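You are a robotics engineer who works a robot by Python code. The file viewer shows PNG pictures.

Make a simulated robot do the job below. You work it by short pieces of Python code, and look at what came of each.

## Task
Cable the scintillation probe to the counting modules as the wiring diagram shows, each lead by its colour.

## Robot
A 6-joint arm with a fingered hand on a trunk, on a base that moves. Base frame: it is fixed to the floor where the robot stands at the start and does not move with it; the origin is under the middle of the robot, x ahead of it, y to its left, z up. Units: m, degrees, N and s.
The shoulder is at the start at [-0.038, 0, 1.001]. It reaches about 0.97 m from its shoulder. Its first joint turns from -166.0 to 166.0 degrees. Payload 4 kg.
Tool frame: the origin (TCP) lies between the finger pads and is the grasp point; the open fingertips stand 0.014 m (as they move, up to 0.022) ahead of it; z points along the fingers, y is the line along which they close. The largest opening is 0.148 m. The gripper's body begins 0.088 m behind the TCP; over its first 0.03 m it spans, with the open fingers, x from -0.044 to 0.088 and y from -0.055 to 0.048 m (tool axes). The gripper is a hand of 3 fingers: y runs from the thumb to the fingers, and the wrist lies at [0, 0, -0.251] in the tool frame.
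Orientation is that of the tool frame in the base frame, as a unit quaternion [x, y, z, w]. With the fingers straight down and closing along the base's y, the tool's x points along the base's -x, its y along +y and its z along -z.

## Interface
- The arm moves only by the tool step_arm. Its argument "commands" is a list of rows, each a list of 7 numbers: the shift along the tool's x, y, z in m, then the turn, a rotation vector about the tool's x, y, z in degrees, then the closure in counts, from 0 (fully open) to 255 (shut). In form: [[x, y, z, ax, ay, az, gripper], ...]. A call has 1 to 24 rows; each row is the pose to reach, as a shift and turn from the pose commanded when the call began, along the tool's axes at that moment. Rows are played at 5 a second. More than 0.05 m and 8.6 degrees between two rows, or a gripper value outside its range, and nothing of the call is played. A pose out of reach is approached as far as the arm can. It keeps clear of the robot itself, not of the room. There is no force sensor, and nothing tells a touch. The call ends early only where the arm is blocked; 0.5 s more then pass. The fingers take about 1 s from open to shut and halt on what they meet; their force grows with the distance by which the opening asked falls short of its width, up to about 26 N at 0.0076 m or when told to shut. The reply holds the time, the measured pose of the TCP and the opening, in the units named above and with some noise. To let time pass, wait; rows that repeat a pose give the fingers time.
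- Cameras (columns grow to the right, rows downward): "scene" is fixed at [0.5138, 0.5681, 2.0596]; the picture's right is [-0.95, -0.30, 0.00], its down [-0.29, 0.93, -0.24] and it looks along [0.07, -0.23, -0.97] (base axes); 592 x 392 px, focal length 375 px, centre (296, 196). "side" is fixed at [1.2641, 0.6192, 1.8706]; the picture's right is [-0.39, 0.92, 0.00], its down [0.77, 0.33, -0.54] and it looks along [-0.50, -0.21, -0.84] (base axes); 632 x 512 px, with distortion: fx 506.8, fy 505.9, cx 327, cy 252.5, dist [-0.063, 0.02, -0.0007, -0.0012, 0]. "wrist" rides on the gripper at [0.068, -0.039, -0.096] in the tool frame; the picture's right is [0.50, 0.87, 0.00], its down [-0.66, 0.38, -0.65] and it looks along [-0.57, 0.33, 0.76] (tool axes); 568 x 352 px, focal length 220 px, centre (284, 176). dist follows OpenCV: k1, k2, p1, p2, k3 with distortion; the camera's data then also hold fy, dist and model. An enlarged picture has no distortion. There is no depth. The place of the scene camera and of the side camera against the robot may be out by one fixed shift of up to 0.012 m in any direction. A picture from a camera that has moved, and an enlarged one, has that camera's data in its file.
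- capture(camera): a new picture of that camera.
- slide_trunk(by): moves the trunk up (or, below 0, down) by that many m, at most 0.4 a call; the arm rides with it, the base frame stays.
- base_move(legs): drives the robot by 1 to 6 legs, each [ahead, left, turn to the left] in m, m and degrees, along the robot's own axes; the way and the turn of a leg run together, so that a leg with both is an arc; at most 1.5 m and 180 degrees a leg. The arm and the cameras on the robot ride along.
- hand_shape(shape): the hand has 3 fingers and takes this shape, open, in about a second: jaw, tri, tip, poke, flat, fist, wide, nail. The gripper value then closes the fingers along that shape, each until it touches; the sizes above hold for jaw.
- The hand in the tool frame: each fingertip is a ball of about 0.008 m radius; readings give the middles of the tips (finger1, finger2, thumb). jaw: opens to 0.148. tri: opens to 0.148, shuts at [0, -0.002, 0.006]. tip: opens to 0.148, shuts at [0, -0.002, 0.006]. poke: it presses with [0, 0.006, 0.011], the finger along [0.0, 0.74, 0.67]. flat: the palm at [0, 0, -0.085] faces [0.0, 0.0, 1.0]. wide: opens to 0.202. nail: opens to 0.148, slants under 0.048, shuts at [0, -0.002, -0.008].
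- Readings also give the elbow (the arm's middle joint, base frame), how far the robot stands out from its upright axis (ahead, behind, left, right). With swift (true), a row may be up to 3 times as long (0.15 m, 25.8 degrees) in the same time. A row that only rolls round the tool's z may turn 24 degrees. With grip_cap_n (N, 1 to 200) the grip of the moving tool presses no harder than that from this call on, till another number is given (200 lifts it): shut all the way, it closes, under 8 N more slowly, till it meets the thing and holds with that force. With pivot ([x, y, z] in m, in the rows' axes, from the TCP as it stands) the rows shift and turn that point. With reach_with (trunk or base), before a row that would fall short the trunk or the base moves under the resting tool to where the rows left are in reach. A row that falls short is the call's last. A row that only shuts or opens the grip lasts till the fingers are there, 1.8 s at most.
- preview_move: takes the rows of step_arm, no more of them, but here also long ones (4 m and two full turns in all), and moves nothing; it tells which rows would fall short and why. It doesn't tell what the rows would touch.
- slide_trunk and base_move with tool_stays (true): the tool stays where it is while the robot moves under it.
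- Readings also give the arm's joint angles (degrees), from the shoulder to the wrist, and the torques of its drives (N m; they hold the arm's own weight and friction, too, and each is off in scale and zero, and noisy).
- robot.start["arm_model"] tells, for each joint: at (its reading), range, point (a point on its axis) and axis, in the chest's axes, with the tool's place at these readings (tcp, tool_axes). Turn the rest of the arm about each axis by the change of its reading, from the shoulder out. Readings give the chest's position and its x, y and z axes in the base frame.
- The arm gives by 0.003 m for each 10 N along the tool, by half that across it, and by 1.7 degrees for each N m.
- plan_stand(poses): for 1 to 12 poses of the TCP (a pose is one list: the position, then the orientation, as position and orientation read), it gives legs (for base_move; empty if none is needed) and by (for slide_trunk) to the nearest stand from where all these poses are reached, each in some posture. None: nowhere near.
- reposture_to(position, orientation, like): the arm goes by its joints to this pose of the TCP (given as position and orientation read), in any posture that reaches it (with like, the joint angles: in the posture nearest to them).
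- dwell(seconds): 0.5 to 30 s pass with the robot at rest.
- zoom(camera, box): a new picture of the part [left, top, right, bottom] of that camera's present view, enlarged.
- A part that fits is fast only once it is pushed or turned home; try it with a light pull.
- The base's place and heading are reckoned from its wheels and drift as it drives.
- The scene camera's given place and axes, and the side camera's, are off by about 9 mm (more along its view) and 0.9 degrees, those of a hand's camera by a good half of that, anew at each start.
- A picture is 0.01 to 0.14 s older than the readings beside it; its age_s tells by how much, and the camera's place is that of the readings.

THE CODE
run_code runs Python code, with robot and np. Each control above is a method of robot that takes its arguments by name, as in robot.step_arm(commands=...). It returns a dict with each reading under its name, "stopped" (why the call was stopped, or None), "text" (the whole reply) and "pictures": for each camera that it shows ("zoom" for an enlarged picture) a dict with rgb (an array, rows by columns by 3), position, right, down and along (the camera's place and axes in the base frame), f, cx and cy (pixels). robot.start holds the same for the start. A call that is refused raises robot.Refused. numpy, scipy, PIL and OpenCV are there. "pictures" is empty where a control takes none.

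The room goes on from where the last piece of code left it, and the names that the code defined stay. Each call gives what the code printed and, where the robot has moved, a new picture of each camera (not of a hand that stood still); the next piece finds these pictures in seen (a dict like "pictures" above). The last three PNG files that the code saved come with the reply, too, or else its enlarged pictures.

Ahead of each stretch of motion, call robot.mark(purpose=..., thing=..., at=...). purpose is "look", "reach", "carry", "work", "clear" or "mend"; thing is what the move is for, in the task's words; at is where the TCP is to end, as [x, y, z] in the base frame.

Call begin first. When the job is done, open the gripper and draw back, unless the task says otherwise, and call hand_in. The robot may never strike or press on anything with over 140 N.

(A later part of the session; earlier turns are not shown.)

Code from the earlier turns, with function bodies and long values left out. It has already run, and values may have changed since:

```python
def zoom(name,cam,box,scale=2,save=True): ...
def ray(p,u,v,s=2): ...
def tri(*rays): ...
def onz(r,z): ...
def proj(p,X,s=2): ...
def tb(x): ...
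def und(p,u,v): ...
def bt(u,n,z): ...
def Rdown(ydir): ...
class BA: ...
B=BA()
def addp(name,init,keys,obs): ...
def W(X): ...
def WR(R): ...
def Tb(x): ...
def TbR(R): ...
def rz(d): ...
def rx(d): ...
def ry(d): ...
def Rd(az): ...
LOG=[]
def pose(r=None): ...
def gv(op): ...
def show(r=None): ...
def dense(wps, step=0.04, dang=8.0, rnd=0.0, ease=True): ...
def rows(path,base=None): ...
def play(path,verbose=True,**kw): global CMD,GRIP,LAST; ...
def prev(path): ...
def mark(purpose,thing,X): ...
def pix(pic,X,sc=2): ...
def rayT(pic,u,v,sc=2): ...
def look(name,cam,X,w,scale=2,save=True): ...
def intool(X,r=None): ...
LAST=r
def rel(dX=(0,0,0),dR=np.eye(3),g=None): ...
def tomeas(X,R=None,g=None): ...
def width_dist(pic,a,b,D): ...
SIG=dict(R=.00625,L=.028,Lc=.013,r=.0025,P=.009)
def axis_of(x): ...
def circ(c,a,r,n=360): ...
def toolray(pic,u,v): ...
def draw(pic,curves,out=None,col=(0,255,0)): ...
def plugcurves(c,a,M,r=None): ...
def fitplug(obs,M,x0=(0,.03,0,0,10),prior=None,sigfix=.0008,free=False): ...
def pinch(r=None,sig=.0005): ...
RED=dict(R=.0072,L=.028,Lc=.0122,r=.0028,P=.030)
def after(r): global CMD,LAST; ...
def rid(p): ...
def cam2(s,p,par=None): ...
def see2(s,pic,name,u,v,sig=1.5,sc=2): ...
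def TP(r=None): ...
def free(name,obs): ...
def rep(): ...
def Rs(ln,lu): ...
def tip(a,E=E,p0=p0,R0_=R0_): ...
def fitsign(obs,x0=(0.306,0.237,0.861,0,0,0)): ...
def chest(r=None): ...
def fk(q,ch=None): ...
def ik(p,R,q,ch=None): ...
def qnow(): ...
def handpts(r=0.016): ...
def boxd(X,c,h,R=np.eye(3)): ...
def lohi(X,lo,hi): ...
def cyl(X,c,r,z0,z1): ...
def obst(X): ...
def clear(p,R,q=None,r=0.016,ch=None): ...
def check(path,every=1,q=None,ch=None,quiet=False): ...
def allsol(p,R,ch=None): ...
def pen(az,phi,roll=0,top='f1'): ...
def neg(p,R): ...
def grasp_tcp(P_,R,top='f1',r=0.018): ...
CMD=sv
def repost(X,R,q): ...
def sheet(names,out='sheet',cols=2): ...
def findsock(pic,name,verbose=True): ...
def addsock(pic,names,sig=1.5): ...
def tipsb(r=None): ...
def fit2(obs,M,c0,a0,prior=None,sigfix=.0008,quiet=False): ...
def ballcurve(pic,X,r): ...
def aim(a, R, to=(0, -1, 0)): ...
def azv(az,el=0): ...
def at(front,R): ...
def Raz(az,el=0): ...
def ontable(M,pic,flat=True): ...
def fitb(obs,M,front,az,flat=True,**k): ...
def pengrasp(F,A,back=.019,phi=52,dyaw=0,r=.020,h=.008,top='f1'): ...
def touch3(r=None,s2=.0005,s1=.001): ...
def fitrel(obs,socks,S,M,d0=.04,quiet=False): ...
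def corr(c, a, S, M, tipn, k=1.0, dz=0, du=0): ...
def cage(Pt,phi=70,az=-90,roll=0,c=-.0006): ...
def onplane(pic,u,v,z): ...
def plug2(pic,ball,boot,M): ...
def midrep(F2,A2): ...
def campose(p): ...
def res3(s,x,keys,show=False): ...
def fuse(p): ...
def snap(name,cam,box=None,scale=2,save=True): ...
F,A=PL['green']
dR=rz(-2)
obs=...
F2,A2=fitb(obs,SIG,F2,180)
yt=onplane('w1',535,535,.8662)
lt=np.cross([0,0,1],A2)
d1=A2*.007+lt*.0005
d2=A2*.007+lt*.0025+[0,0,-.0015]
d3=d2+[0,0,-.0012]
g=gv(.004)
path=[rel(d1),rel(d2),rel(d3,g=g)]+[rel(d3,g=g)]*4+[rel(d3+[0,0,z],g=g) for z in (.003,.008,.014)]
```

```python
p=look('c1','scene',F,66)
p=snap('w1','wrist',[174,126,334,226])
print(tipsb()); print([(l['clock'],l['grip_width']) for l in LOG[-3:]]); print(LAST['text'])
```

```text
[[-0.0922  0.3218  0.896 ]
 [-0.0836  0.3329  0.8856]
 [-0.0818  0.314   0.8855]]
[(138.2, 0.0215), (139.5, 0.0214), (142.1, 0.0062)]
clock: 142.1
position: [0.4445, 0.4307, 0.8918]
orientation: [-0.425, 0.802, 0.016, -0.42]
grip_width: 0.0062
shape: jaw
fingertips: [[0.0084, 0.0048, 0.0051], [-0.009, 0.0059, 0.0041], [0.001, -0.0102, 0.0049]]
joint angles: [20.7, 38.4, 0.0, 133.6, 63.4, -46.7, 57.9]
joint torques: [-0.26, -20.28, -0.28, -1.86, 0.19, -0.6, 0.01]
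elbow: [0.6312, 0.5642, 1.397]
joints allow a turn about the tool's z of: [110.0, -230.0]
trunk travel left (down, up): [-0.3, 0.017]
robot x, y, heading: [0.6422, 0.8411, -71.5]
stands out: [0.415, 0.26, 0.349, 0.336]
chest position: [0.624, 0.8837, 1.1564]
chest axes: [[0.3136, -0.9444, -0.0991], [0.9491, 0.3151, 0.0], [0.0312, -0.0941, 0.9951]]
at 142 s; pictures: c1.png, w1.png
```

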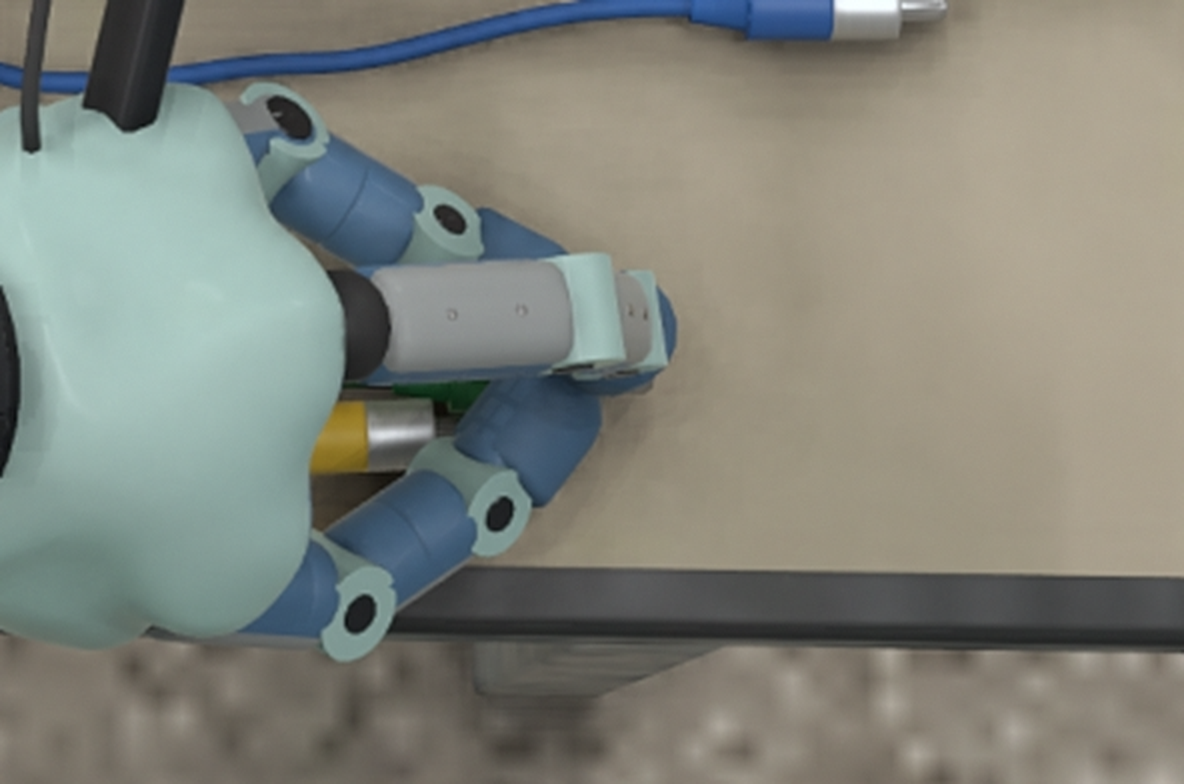

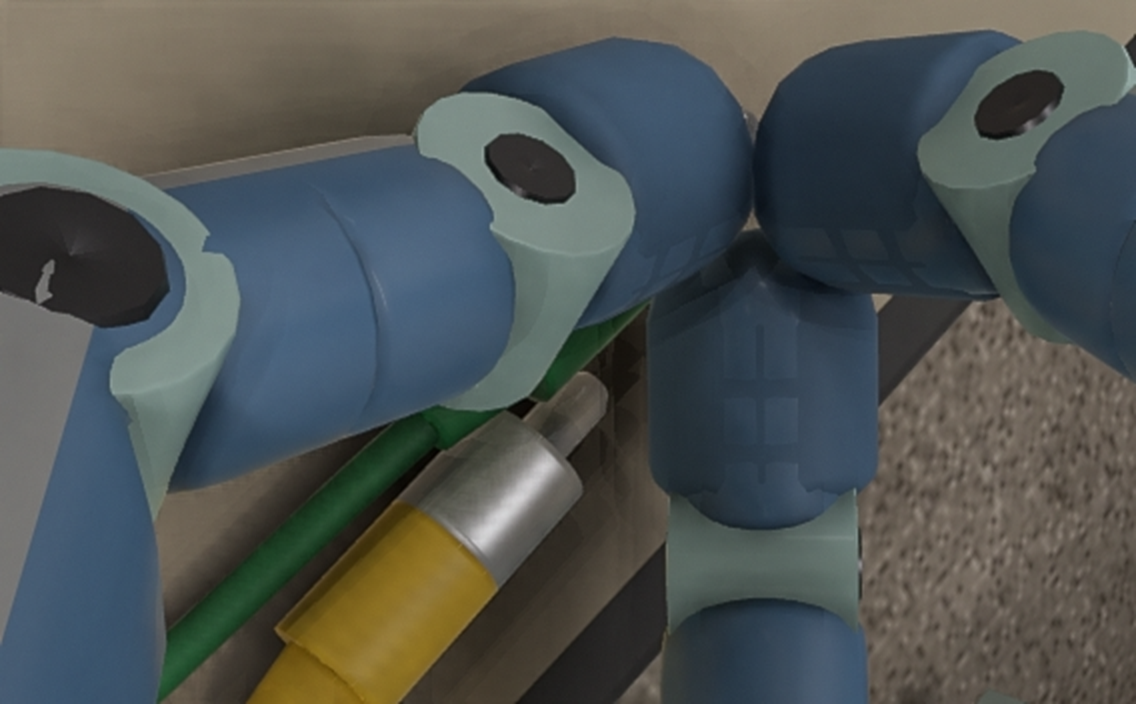

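```python
mark('mend','green lead',TP()[0]+[0,0,-.013])
go=gv(.0215); d=-lt*.0012
path=[rel(g=go),rel(d+[0,0,-.008],g=go),rel(d+[0,0,-.0125],g=go),rel(d+[0,0,-.0138],g=go)]
play(path)
p=snap('w1','wrist',[214,86,374,186]); midrep(F2,A2)
```

```text
t 144.0 stopped None TCP [-0.0811  0.3237  0.8792] z [-0.757  -0.1147 -0.6433] yaz 118.8 w 0.0208
  cmd-meas mm [-1.3845  1.7964  0.8132] deg [ 0.1501  0.0624 -0.1793]
  tips [[0.0166, 0.0086, 0.0061], [-0.0161, 0.0085, 0.0057], [0.0001, -0.0179, 0.0053]] q [20.7, 40.7, 0.0, 133.1, 61.8, -47.7, 60.4] tau [0.34, -16.14, -0.33, -0.31, 0.62, 0.36, -0.02]
mid along -15.2 lat 0.2 h 8.1 f2,th lat [-14.9  15.2] h [7.6 8.6]
at 144 s; pictures: scene, wrist, side, w1.png
```

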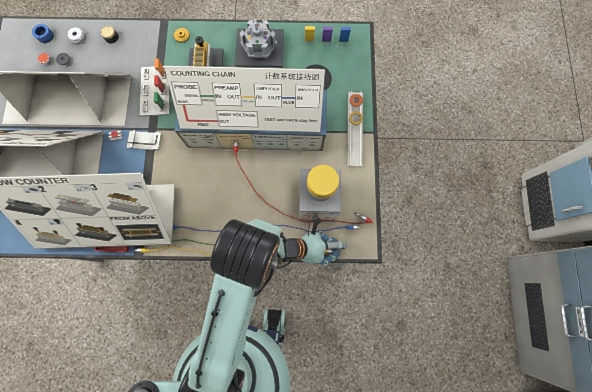

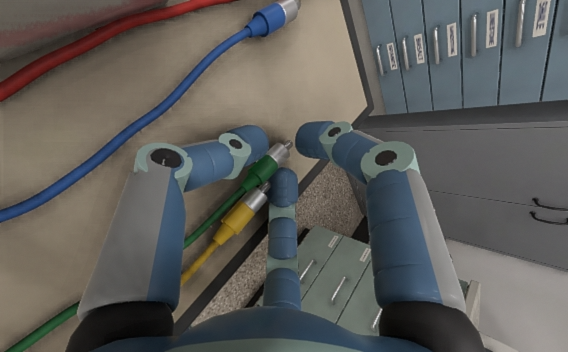

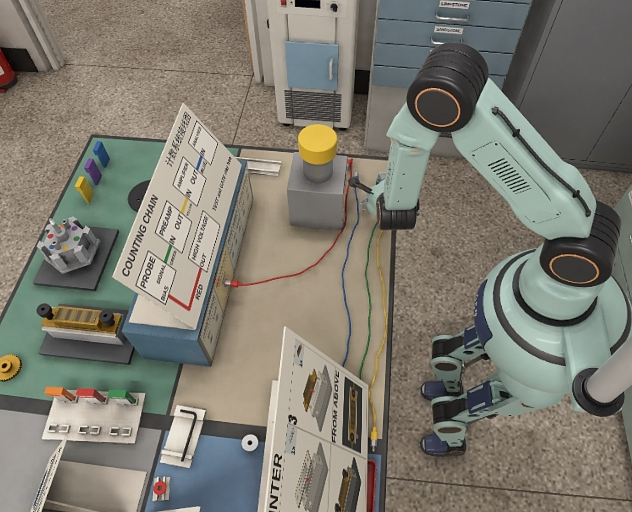

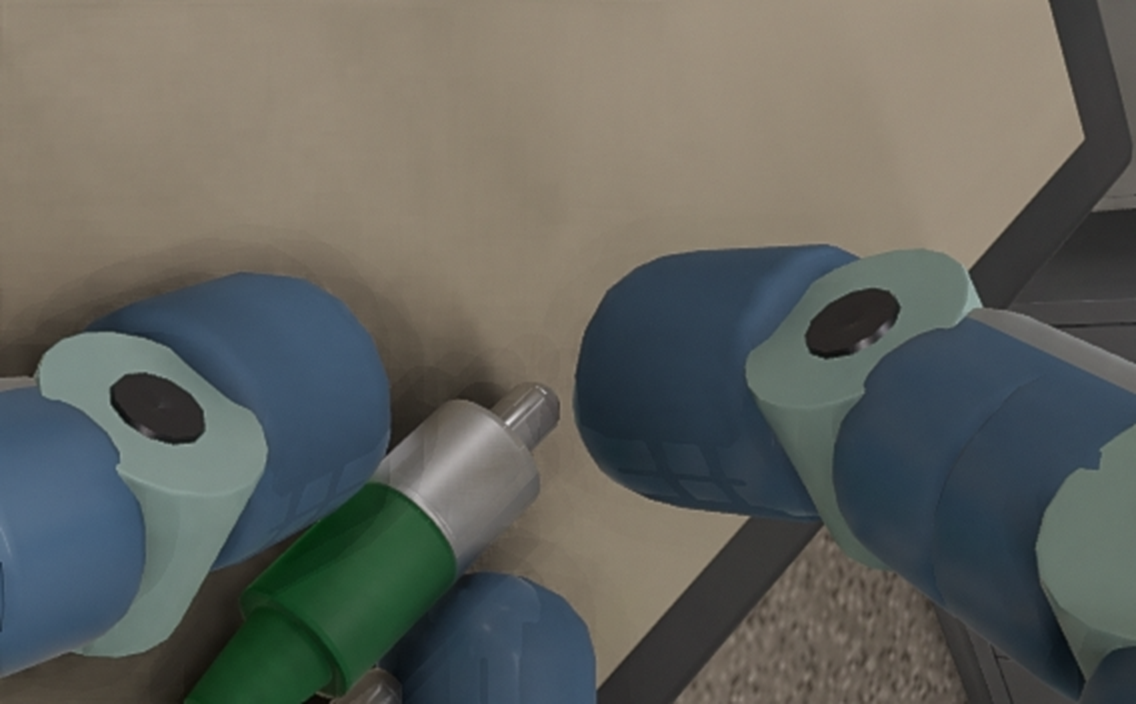

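```python
play([rel(g=gv(.008))])
p=snap('w2','wrist',[214,86,374,186]); midrep(F2,A2); print(tipsb())
```

```text
t 144.7 stopped None TCP [-0.0835  0.3231  0.878 ] z [-0.756  -0.1104 -0.6452] yaz 118.8 w 0.0131
  cmd-meas mm [1.0079 2.4098 2.0132] deg [-0.0568  0.1724 -0.0322]
  tips [[0.0087, 0.0049, 0.0044], [-0.0107, 0.0089, 0.0048], [0.0, -0.0134, 0.0048]] q [20.7, 40.8, 0.0, 133.1, 61.7, -47.6, 60.4] tau [0.58, -18.13, -0.38, -1.37, 0.5, -0.33, 0.03]
mid along -11.3 lat -0.5 h 10.1 f2,th lat [-12.3  11.4] h [10.8  9.4]
[[-0.0926  0.3228  0.8824]
 [-0.0854  0.3372  0.8708]
 [-0.0806  0.3129  0.8694]]
at 145 s; pictures: scene, wrist, side, w2.png
```

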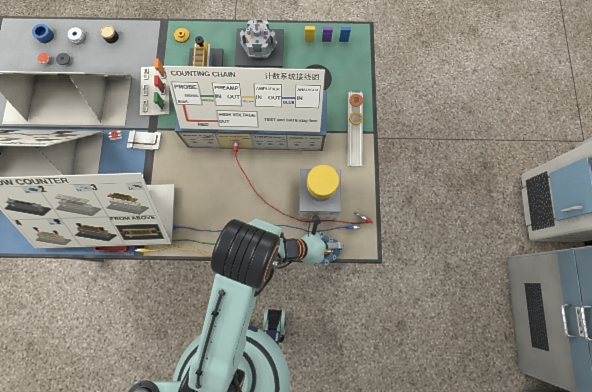

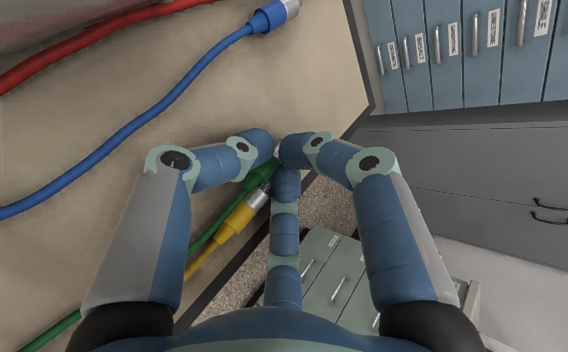

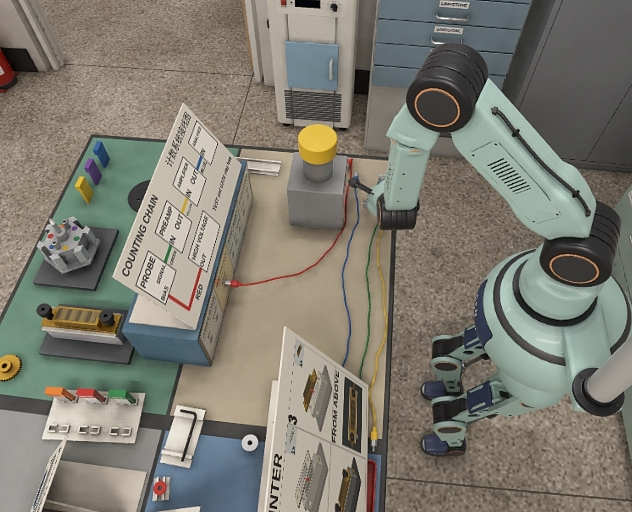

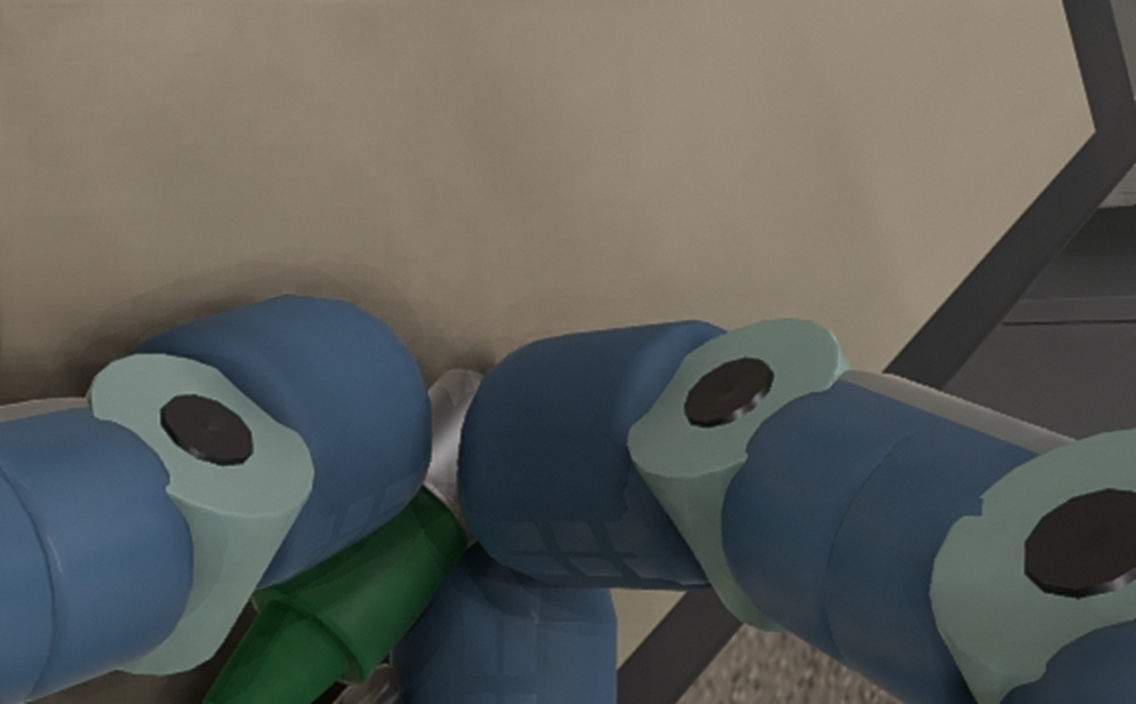

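```python
S=B.X('hv out')
o2=[('w_i2','tip',588,140),('w_i2','pin',432,315),('w_i2','pin',545,165),('w_i2','pin',495,333),('w_i2','pin',598,192),('w_i2','front',400,319),('w_i2','front',440,337),('w_i2','body',345,362),('w_i2','body',385,582),('w_i2','rear',322,656),('w_i2','rear',300,602),('w_i2','col',365,433),
('s_i2','ball',480,522),('s_i2','pin',560,503),('s_i2','pin',560,553),('s_i2','pin',690,515),('s_i2','pin',690,566),('s_i2','front',709,570),('s_i2','body',760,613),('s_i2','body',920,502),('s_i2','rear',943,560),('s_i2','col',808,580),('s_i2','boot',1038,575),
('d_i2','ball',579,303),('d_i2','pin',563,380),('d_i2','pin',595,380),('d_i2','boot',581,647)]
fitrel(o2,{'w_i2':(673,118),'s_i2':(380,474),'d_i2':(598,236)},S,RED,quiet=True)
o3=[('w_i3','tip',580,142),('w_i3','pin',428,315),('w_i3','pin',535,172),('w_i3','pin',488,335),('w_i3','pin',592,195),('w_i3','front',395,316),('w_i3','front',435,336),('w_i3','body',345,355),('w_i3','body',380,578),('w_i3','rear',318,652),('w_i3','rear',297,600),('w_i3','col',360,430),
('s_i3','ball',423,479),('s_i3','pin',500,461),('s_i3','pin',500,513),('s_i3','pin',630,478),('s_i3','pin',630,529),('s_i3','front',642,535),('s_i3','body',690,575),('s_i3','body',860,467),('s_i3','rear',880,520),('s_i3','col',744,540),('s_i3','boot',974,542),
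('d_i3','ball',597,262),('d_i3','pin',578,315),('d_i3','pin',610,315),('d_i3','boot',574,597)]
fitrel(o3,{'w_i3':(602,138),'s_i3':(380,474),'d_i3':(598,236)},S,RED,quiet=True)
o1=[('w_i1','tip',505,294),('w_i1','pin',355,458),('w_i1','pin',462,318),('w_i1','pin',430,455),('w_i1','pin',515,350),('w_i1','front',315,463),('w_i1','front',365,484),('w_i1','body',266,500),('w_i1','body',335,678),('w_i1','col',305,590),
('s_i1','ball',565,544),('s_i1','pin',640,528),('s_i1','pin',640,576),('s_i1','pin',740,540),('s_i1','pin',760,588),('s_i1','front',775,595),('s_i1','body',820,634),('s_i1','body',960,528),('s_i1','rear',995,585),('s_i1','col',870,590),('s_i1','boot',1083,604)]
fitrel(o1,{'w_i1':(604,265),'s_i1':(470,493)},S,RED,quiet=True)
obs=[('w2','front',460,369),('w2','body',437,380),('w2','body',450,576),('w2','body',385,660),('w2','rear',350,665),('w2','rear',305,620),('w2','rear',262,600),('w2','col',445,510)]
p,R=TP(); c,a=fit2(obs,SIG,R.T@(F2-p),R.T@A2,touch3(s1=0))
print(robot.capture(camera='wrist')['text'])
```

```text
rel front [ 1.8 38.3 -5.3] tip [ 3.5  9.1 -2.9] az -86.8 el 4.7 sd [0.1 0.1 0.2 0.2 0.4] offs {'w_i2': array([-0.1,  0.1,  0. ]), 's_i2': array([ 0.3, -0. , -0.2]), 'd_i2': array([-0.1,  0. , -0. ])}
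 tool [ 3.   0.7 22.4] [0.604 0.272 0.749]
   f1 along -12.6 dist 16.9 height 16.8;   f2 along -20.2 dist 13.6 height 5.0;   th along -18.9 dist 13.2 height 3.6;
rel front [ 0.1 31.8 -0.9] tip [ 0.1  2.4 -0.3] az -90.0 el 1.1 sd [0.1 0.1 0.2 0.2 0.4] offs {'w_i3': array([-0.1,  0.2, -0.1]), 's_i3': array([ 0.3, -0. , -0.2]), 'd_i3': array([-0.1,  0. , -0. ])}
 tool [ 2.1  0.4 23.8] [0.598 0.281 0.75 ]
   f1 along -13.9 dist 17.5 height 17.5;   f2 along -20.5 dist 14.2 height 6.6;   th along -19.3 dist 14.5 height 5.5;
rel front [ 2.2 38.3 -6.9] tip [ 3.  9. -5.] az -88.4 el 3.8 sd [0.2 0.2 0.4 0.4 0.6] offs {'w_i1': array([ 0., -0., -0.]), 's_i1': array([ 0.4, -0.2, -0.2])}
 tool [ 1.8 -0.1 23.3] [0.581 0.292 0.76 ]
   f1 along -7.5 dist 19.9 height 19.8;   f2 along -19.8 dist 13.6 height 5.1;   th along -19.6 dist 14.7 height 4.7;
tool: front [ 0.4  1.  18.7] axis [0.616 0.331 0.714] | bench front [-0.0977  0.3228  0.8661] tip [-0.1063  0.3214  0.8668] az -170.4 el 4.2
 res [ 0.2 -0.8 -1.2 -0.2 -0.2  0.8 -1.4  0.9  0.1]
   f1 along -3.8 dist 16.6 height 16.5
   f2 along -14.2 dist 13.4 height 5.7
   th along -14.9 dist 13.3 height 4.3
taken
at 145 s; pictures: none, as the robot has not moved
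```

```python
go=gv(.0175); g=gv(.008)
play([rel(g=go),rel([0,0,-.002],g=go),rel([0,0,-.0035],g=go),rel([0,0,-.0035],g=go),rel([0,0,-.0035],g=g),rel([0,0,-.0045],g=g),rel([0,0,-.0045],g=g)])
p=snap('w1','wrist',[214,86,374,186]); midrep(F2,A2); print(tipsb())
```

```text
t 147.1 stopped None TCP [-0.0812  0.3238  0.8762] z [-0.7569 -0.1135 -0.6436] yaz 118.7 w 0.016
  cmd-meas mm [-1.2891  1.7666 -0.6868] deg [ 0.2119  0.0918 -0.039 ]
  tips [[0.0061, 0.0035, 0.0024], [-0.0099, 0.0083, 0.0039], [0.0008, -0.011, 0.004]] q [20.6, 41.3, 0.0, 132.9, 61.4, -48.0, 60.9] tau [-0.17, -13.47, -0.23, 0.05, 0.83, 0.94, 0.01]
mid along -12.4 lat -0.5 h 9.8 f2,th lat [-11.2  10.2] h [9.9 9.6]
[[-0.088   0.323   0.8797]
 [-0.0835  0.3359  0.8699]
 [-0.0802  0.3141  0.8696]]
at 147 s; pictures: scene, wrist, side, w1.png
```

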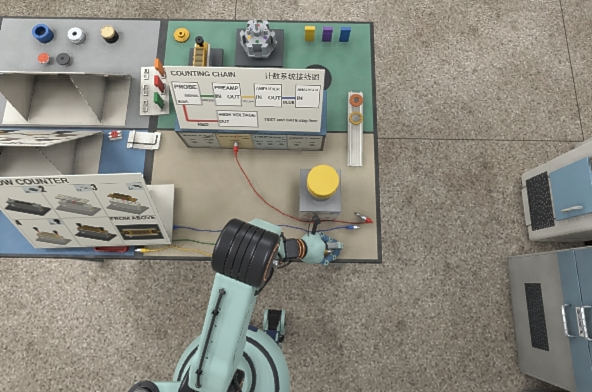

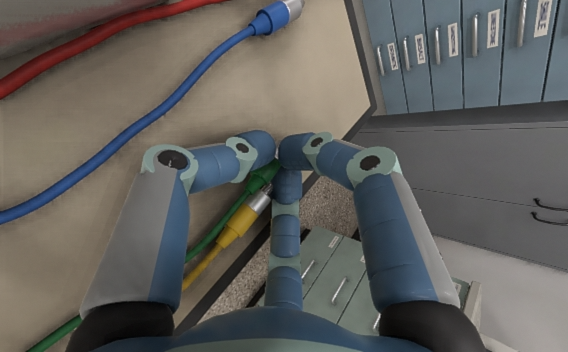

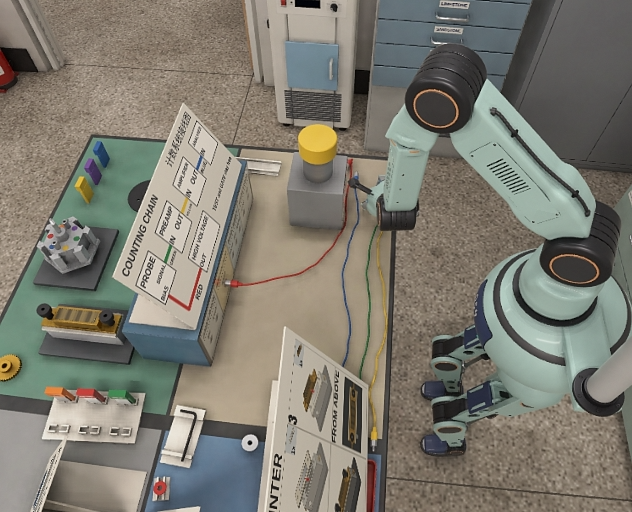

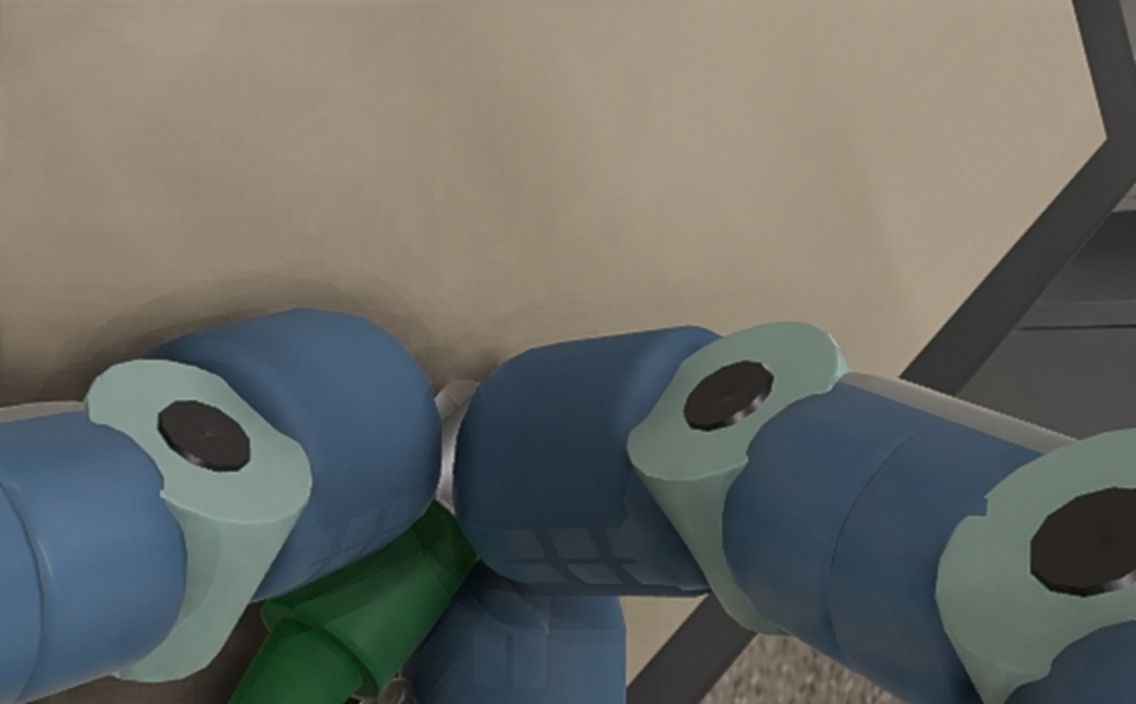

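```python
play([rel([0,0,z]) for z in (.003,.006,.009,.013)])
p=snap('w2','wrist',[214,86,374,186]); midrep(F2,A2); print(tipsb())
p=look('c1','scene',F,66)
```

```text
t 148.2 stopped None TCP [-0.0835  0.325   0.8866] z [-0.7548 -0.1091 -0.6468] yaz 118.9 w 0.0146
  cmd-meas mm [1.0428 0.5127 1.9132] deg [-0.2234  0.2719 -0.0738]
  tips [[0.0073, 0.005, 0.0024], [-0.0121, 0.008, 0.0041], [-0.0007, -0.0141, 0.0052]] q [20.9, 39.2, 0.0, 133.6, 62.5, -47.1, 59.0] tau [0.44, -18.93, -0.28, -1.81, 0.18, -0.61, 0.1]
mid along -12.5 lat -1.8 h 18.8 f2,th lat [-13.9  10.3] h [19.6 17.9]
[[-0.0902  0.3251  0.8923]
 [-0.0835  0.3386  0.8796]
 [-0.08    0.314   0.8779]]
at 148 s; pictures: scene, wrist, side, w2.png, c1.png
```

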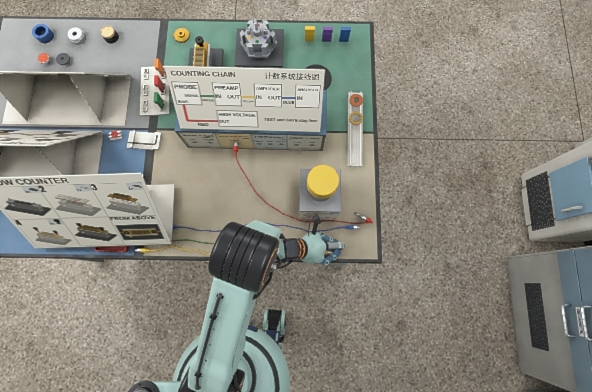

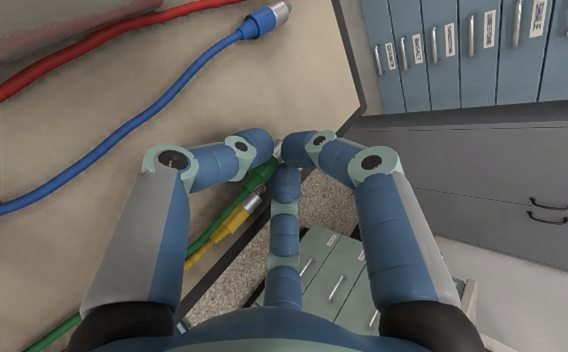

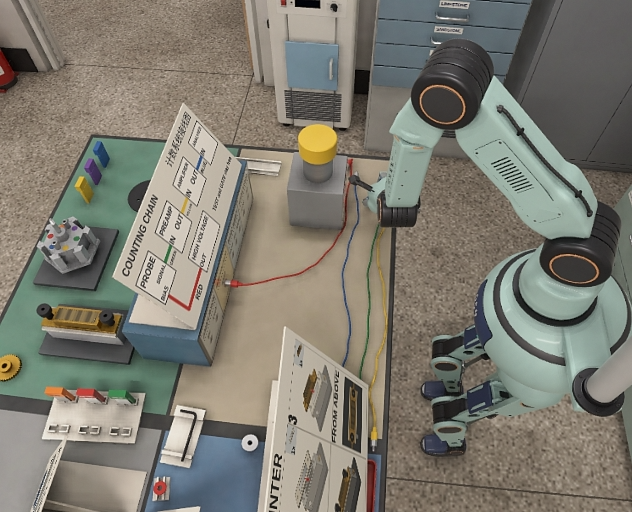

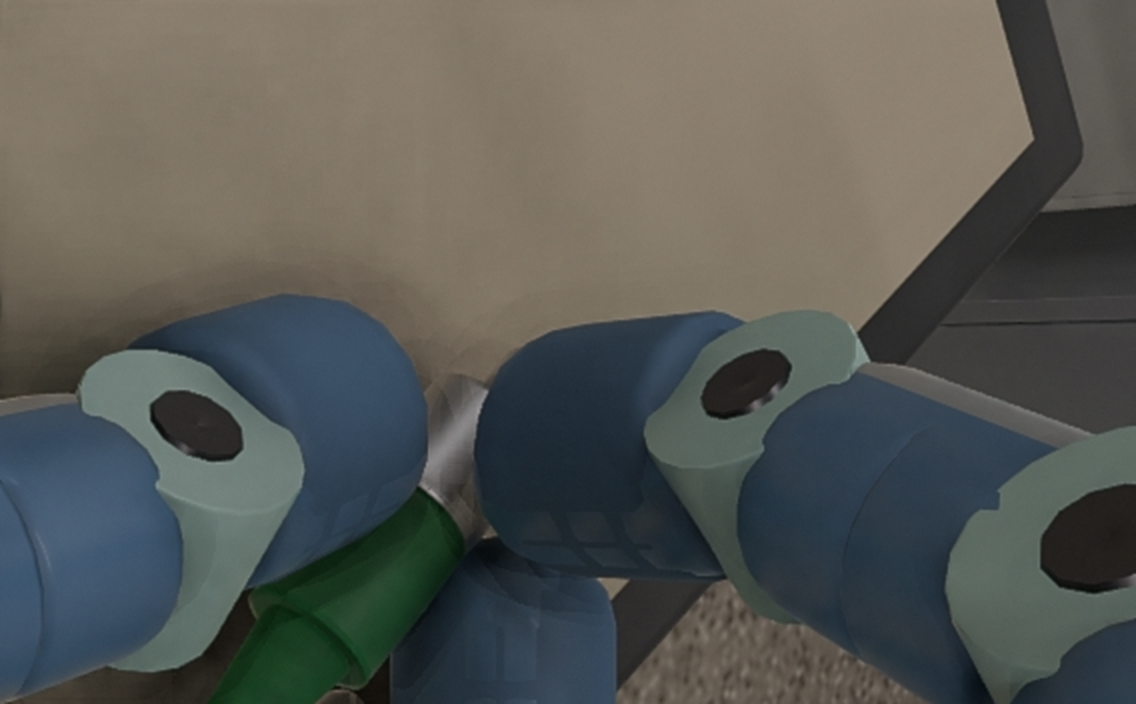

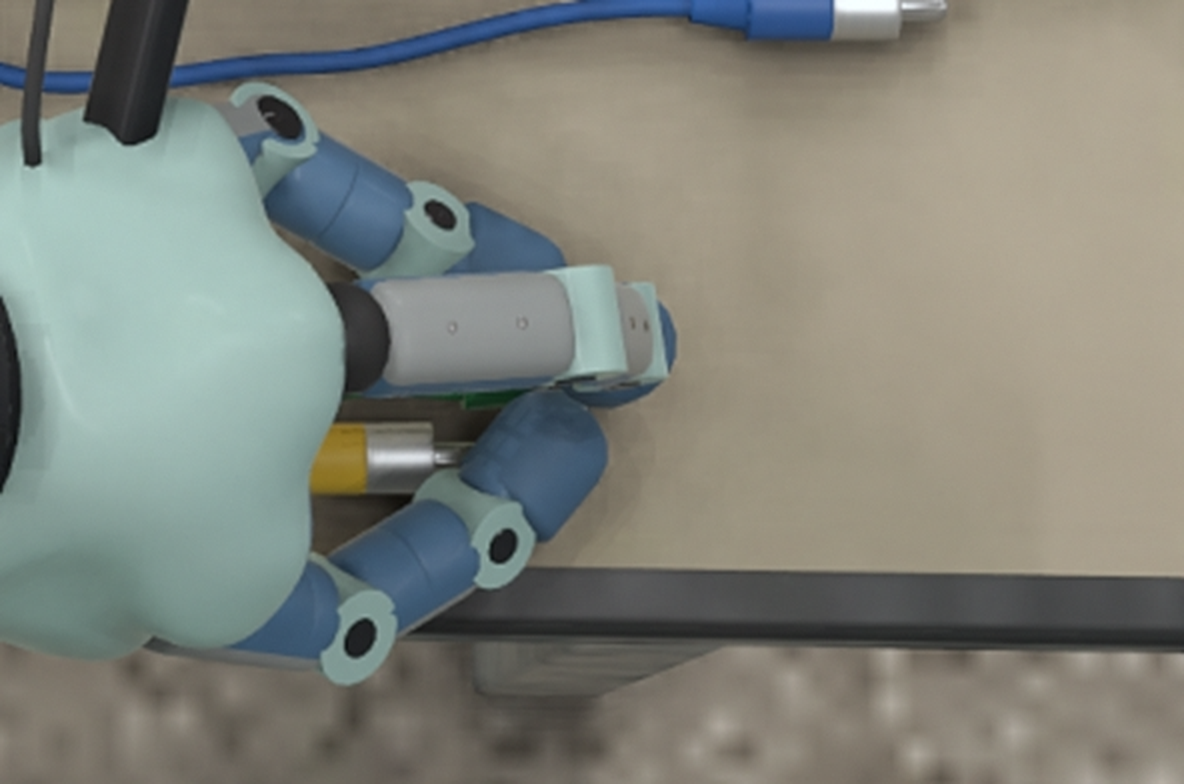

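```python
w=[rel([-.008,0,.006]),rel([-.10,0,.006],rz(-6)),rel([-.112,0,.002],rz(-7))]
path=dense(w,step=.022,dang=6,rnd=1); check(path,4)
mark('carry','green lead',w[-1][0])
play(path)
p=snap('w2','wrist',[214,86,374,186]); print(tipsb())
p=look('c1','scene',np.array([.42,.3,.87]),130)
p=look('s1','side',np.array([-.19,.32,.88]),70)
```

```text
0 [-0.091  0.326  0.893] [ 22.  38. 133.  62. -47.  58.] dq 1 
4 [-0.167  0.326  0.894] [ 31.  40. 125.  64. -42.  50.] dq 2 
6 [-0.194  0.326  0.891] [ 34.  42. 121.  65. -41.  47.] dq 1 
rows 7 max dq 3 {'table': (12, 'f150', 6), 'bin': (239, 'cam', 1), 'diag': (245, 'cam', 0), 'probe': (1, 'cam', 3), 'sign': (291, 'wrist', 0)}
t 150.0 stopped None TCP [-0.1955  0.3242  0.8888] z [-0.7635 -0.0212 -0.6455] yaz 112.1 w 0.0147
  cmd-meas mm [0.9918 1.3082 1.7132] deg [-0.1181  0.2014 -0.3832]
  tips [[0.0073, 0.005, 0.0024], [-0.0121, 0.008, 0.0041], [-0.0007, -0.0141, 0.0052]] q [34.3, 42.2, 0.0, 120.8, 64.6, -40.8, 47.1] tau [0.56, -22.44, -0.32, -2.54, -0.1, -0.59, 0.04]
[[-0.2024  0.3257  0.8936]
 [-0.1942  0.3383  0.8809]
 [-0.1936  0.3134  0.8792]]
at 150 s; pictures: scene, wrist, side, w2.png, c1.png, s1.png
```

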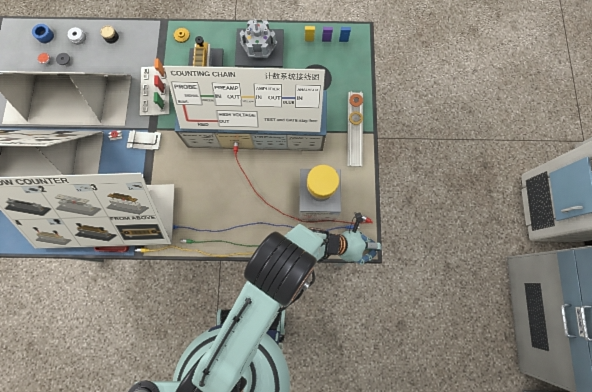

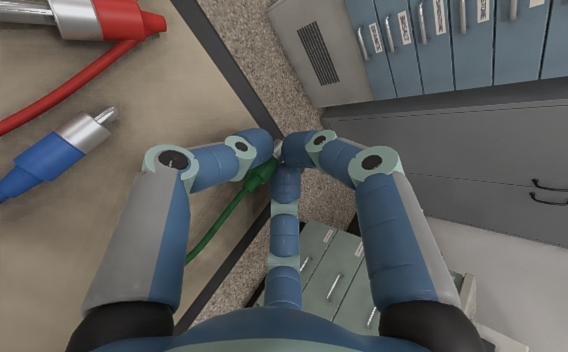

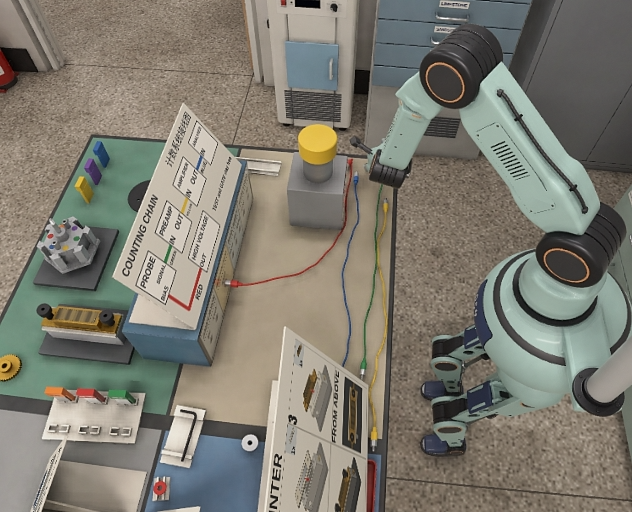

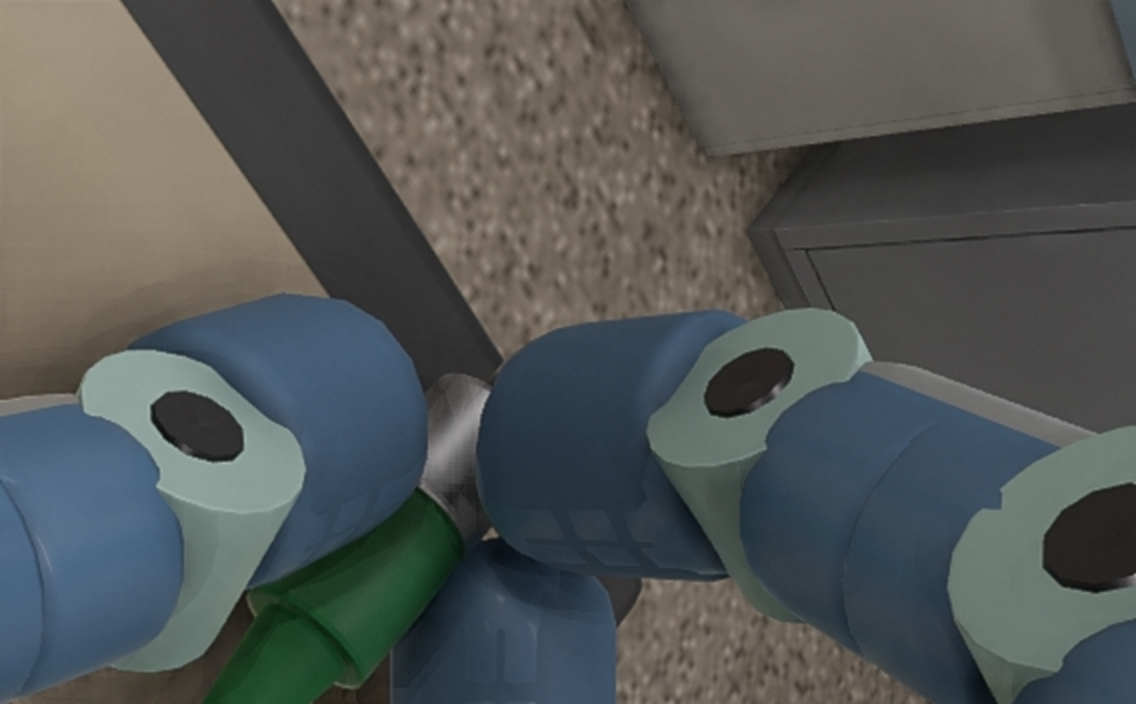

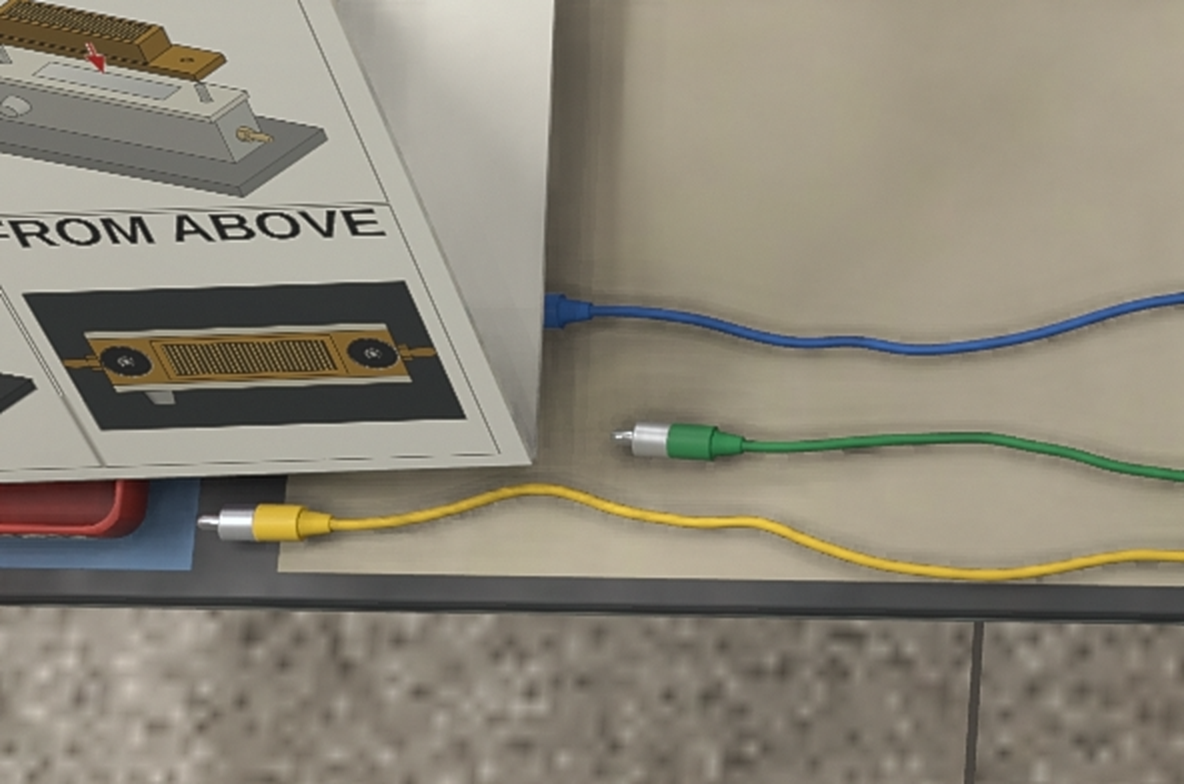

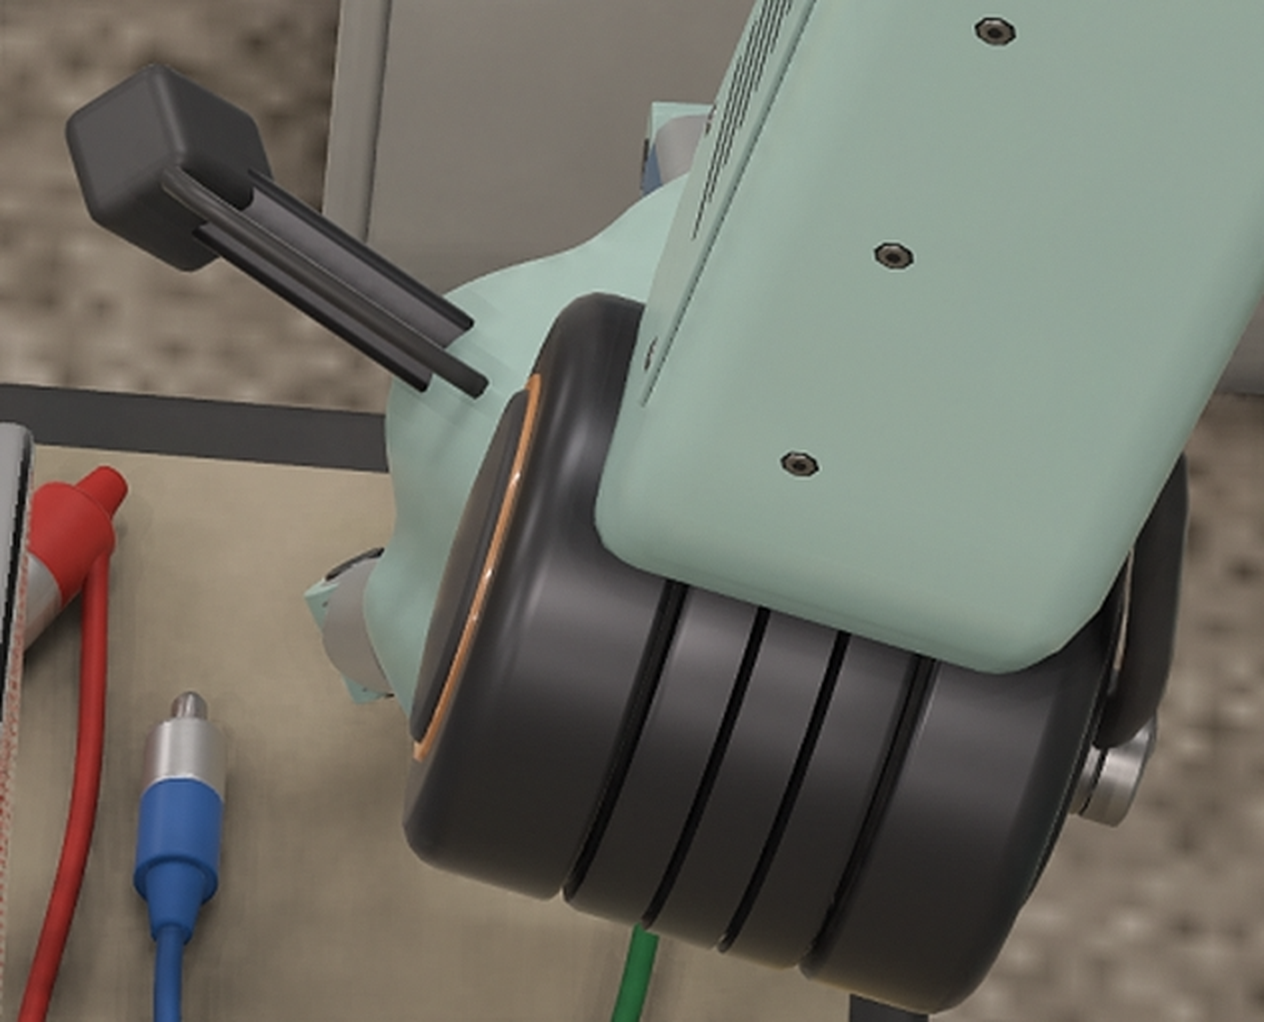

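```python
p0=Tb(CMD[0]); R0=TbR(CMD[1]); Ah=R0[:,2]*[1,1,0]; Ah/=np.linalg.norm(Ah); print(p0,Ah)
def P_(back,z): return np.r_[(p0-Ah*back)[:2],z]
go=gv(.0185); g=gv(.008)
path=[(P_(0,.885),R0,g),(P_(0,.8818),R0,g),(P_(0,.8818),R0,go),(P_(.004,.8815),R0,go),(P_(.0075,.881),R0,go),(P_(.0075,.8785),R0,go),(P_(.0075,.8765),R0,go),(P_(.0075,.8765),R0,go)]
mark('reach','green lead',P_(.0075,.8765))
play(path)
p=snap('w1','wrist',[214,86,374,186]); print(tipsb())
```

```text
[-0.1945  0.3255  0.8905] [-0.9997 -0.0227 -0.    ]
t 152.5 stopped None TCP [-0.1873  0.3232  0.8783] z [-0.7663 -0.023  -0.642 ] yaz 112.0 w 0.0174
  cmd-meas mm [ 0.3116  2.4667 -1.8   ] deg [ 0.0358 -0.0558 -0.3893]
  tips [[0.0144, 0.0079, 0.0046], [-0.013, 0.0088, 0.0059], [-0.0007, -0.0141, 0.0052]] q [33.1, 43.9, 0.0, 121.0, 63.6, -42.2, 50.0] tau [-0.04, -16.04, -0.36, -0.47, 0.54, 0.79, -0.01]
[[-0.2006  0.3231  0.8872]
 [-0.1871  0.3379  0.8685]
 [-0.1852  0.312   0.8684]]
at 152 s; pictures: scene, wrist, side, w1.png
```

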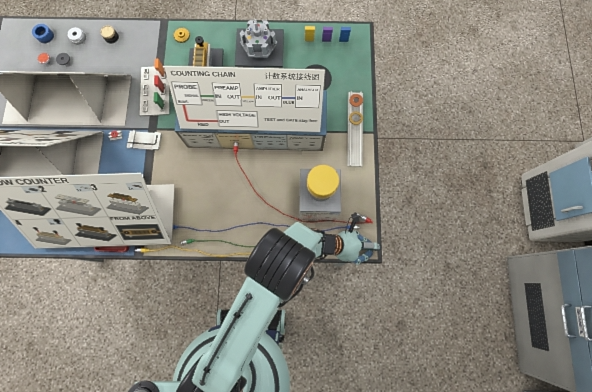

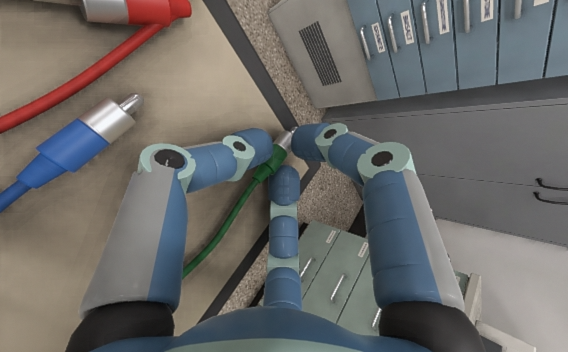

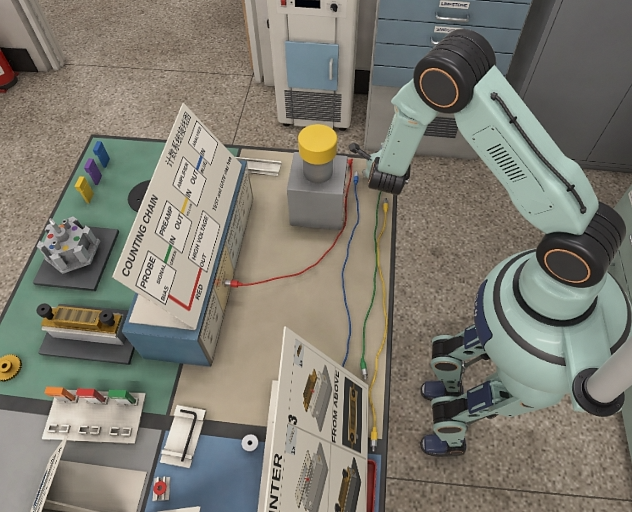

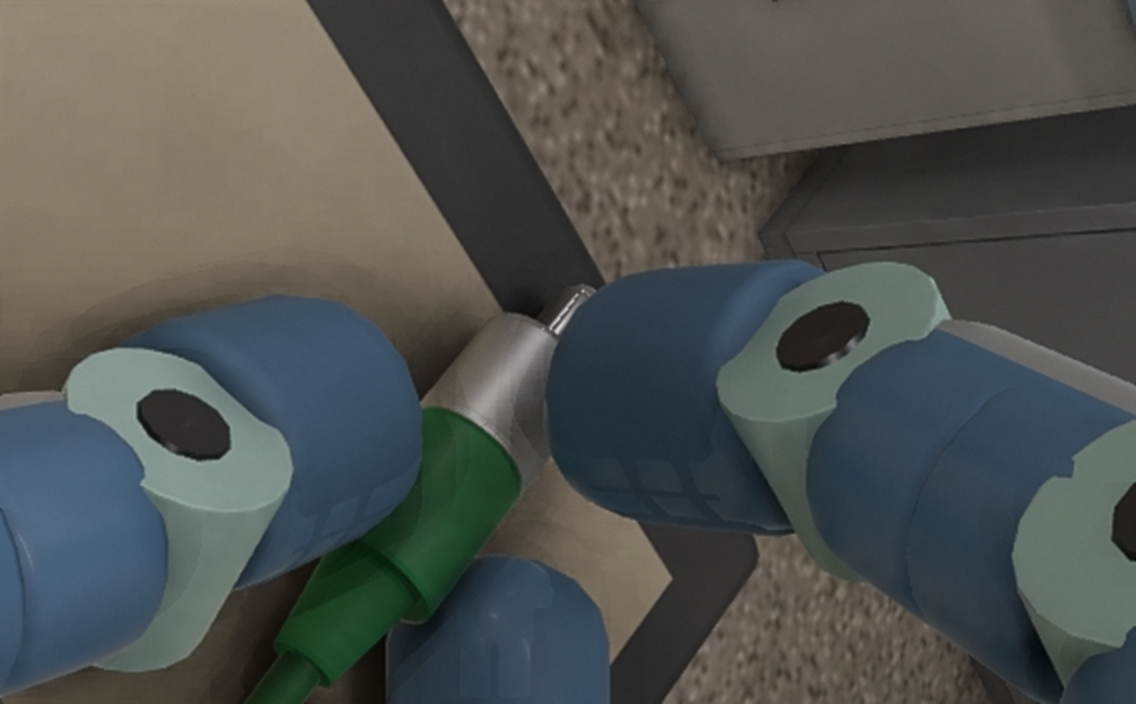

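```python
obs=[('w1','pin',548,308),('w1','front',510,312),('w1','front',548,330),('w1','body',455,358),('w1','body',535,472),('w1','body',470,564),('w1','rear',425,620),('w1','rear',400,570),('w1','rear',360,544),('w1','col',475,422)]
F2,A2=fitb(obs,SIG,[-.207,.324,.866],182); midrep(F2,A2)
```

```text
tool: front [ 7.6  4.7 27.9] axis [0.582 0.304 0.754] | bench front [-0.2137  0.3233  0.8665] tip [-0.2225  0.3228  0.8667] az -176.7 el 1.1
 res [-1.3  1.3 -8.8 -0.7 -1.5 -0.2 14.3 -0.2  2.1 -6.   0.8  1.9]
   f1 along -12.7 dist 21.0 height 21.0
   f2 along -27.4 dist 13.3 height 2.6
   th along -27.7 dist 13.2 height 2.4
mid along -27.5 lat -0.0 h 8.5 f2,th lat [-13.   12.9] h [8.5 8.4]
at 152 s; pictures: none, as the robot has not moved
```

```python
obs=[('w1','pin',548,308),('w1','tip',587,285),('w1','front',510,312),('w1','body',455,358),('w1','body',535,472),('w1','body',470,564),('w1','rear',425,620),('w1','rear',360,544),('w1','col',475,422),('w1','col',440,407)]
F2,A2=fitb(obs,SIG,[-.209,.324,.866],182); midrep(F2,A2)
def pc(F,A,M): return [circ(F+A*s,A,rr,48) for s,rr in [(0,M['R']),(-M['Lc'],M['R']),(-M['L'],M['R']),(M['P']-M['r'],M['r'])]]
draw('w1',pc(F2,A2,SIG)+[ballcurve('w1',t,.008) for t in tipsb()])
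```

```text
tool: front [ 4.7  3.4 24.5] axis [0.57  0.314 0.759] | bench front [-0.209   0.3238  0.8663] tip [-0.2178  0.3234  0.8664] az -177.6 el 0.6
 res [-0.7  2.4 -0.7 -0.6 -1.4  0.2 -0.6 -0.1  0.1 -0.8  0.1  1.1]
   f1 along -8.2 dist 21.1 height 21.1
   f2 along -22.5 dist 13.5 height 2.5
   th along -23.3 dist 13.0 height 2.4
mid along -22.9 lat -0.2 h 8.5 f2,th lat [-13.2  12.8] h [8.5 8.4]
at 152 s; pictures: w1_o.png
```

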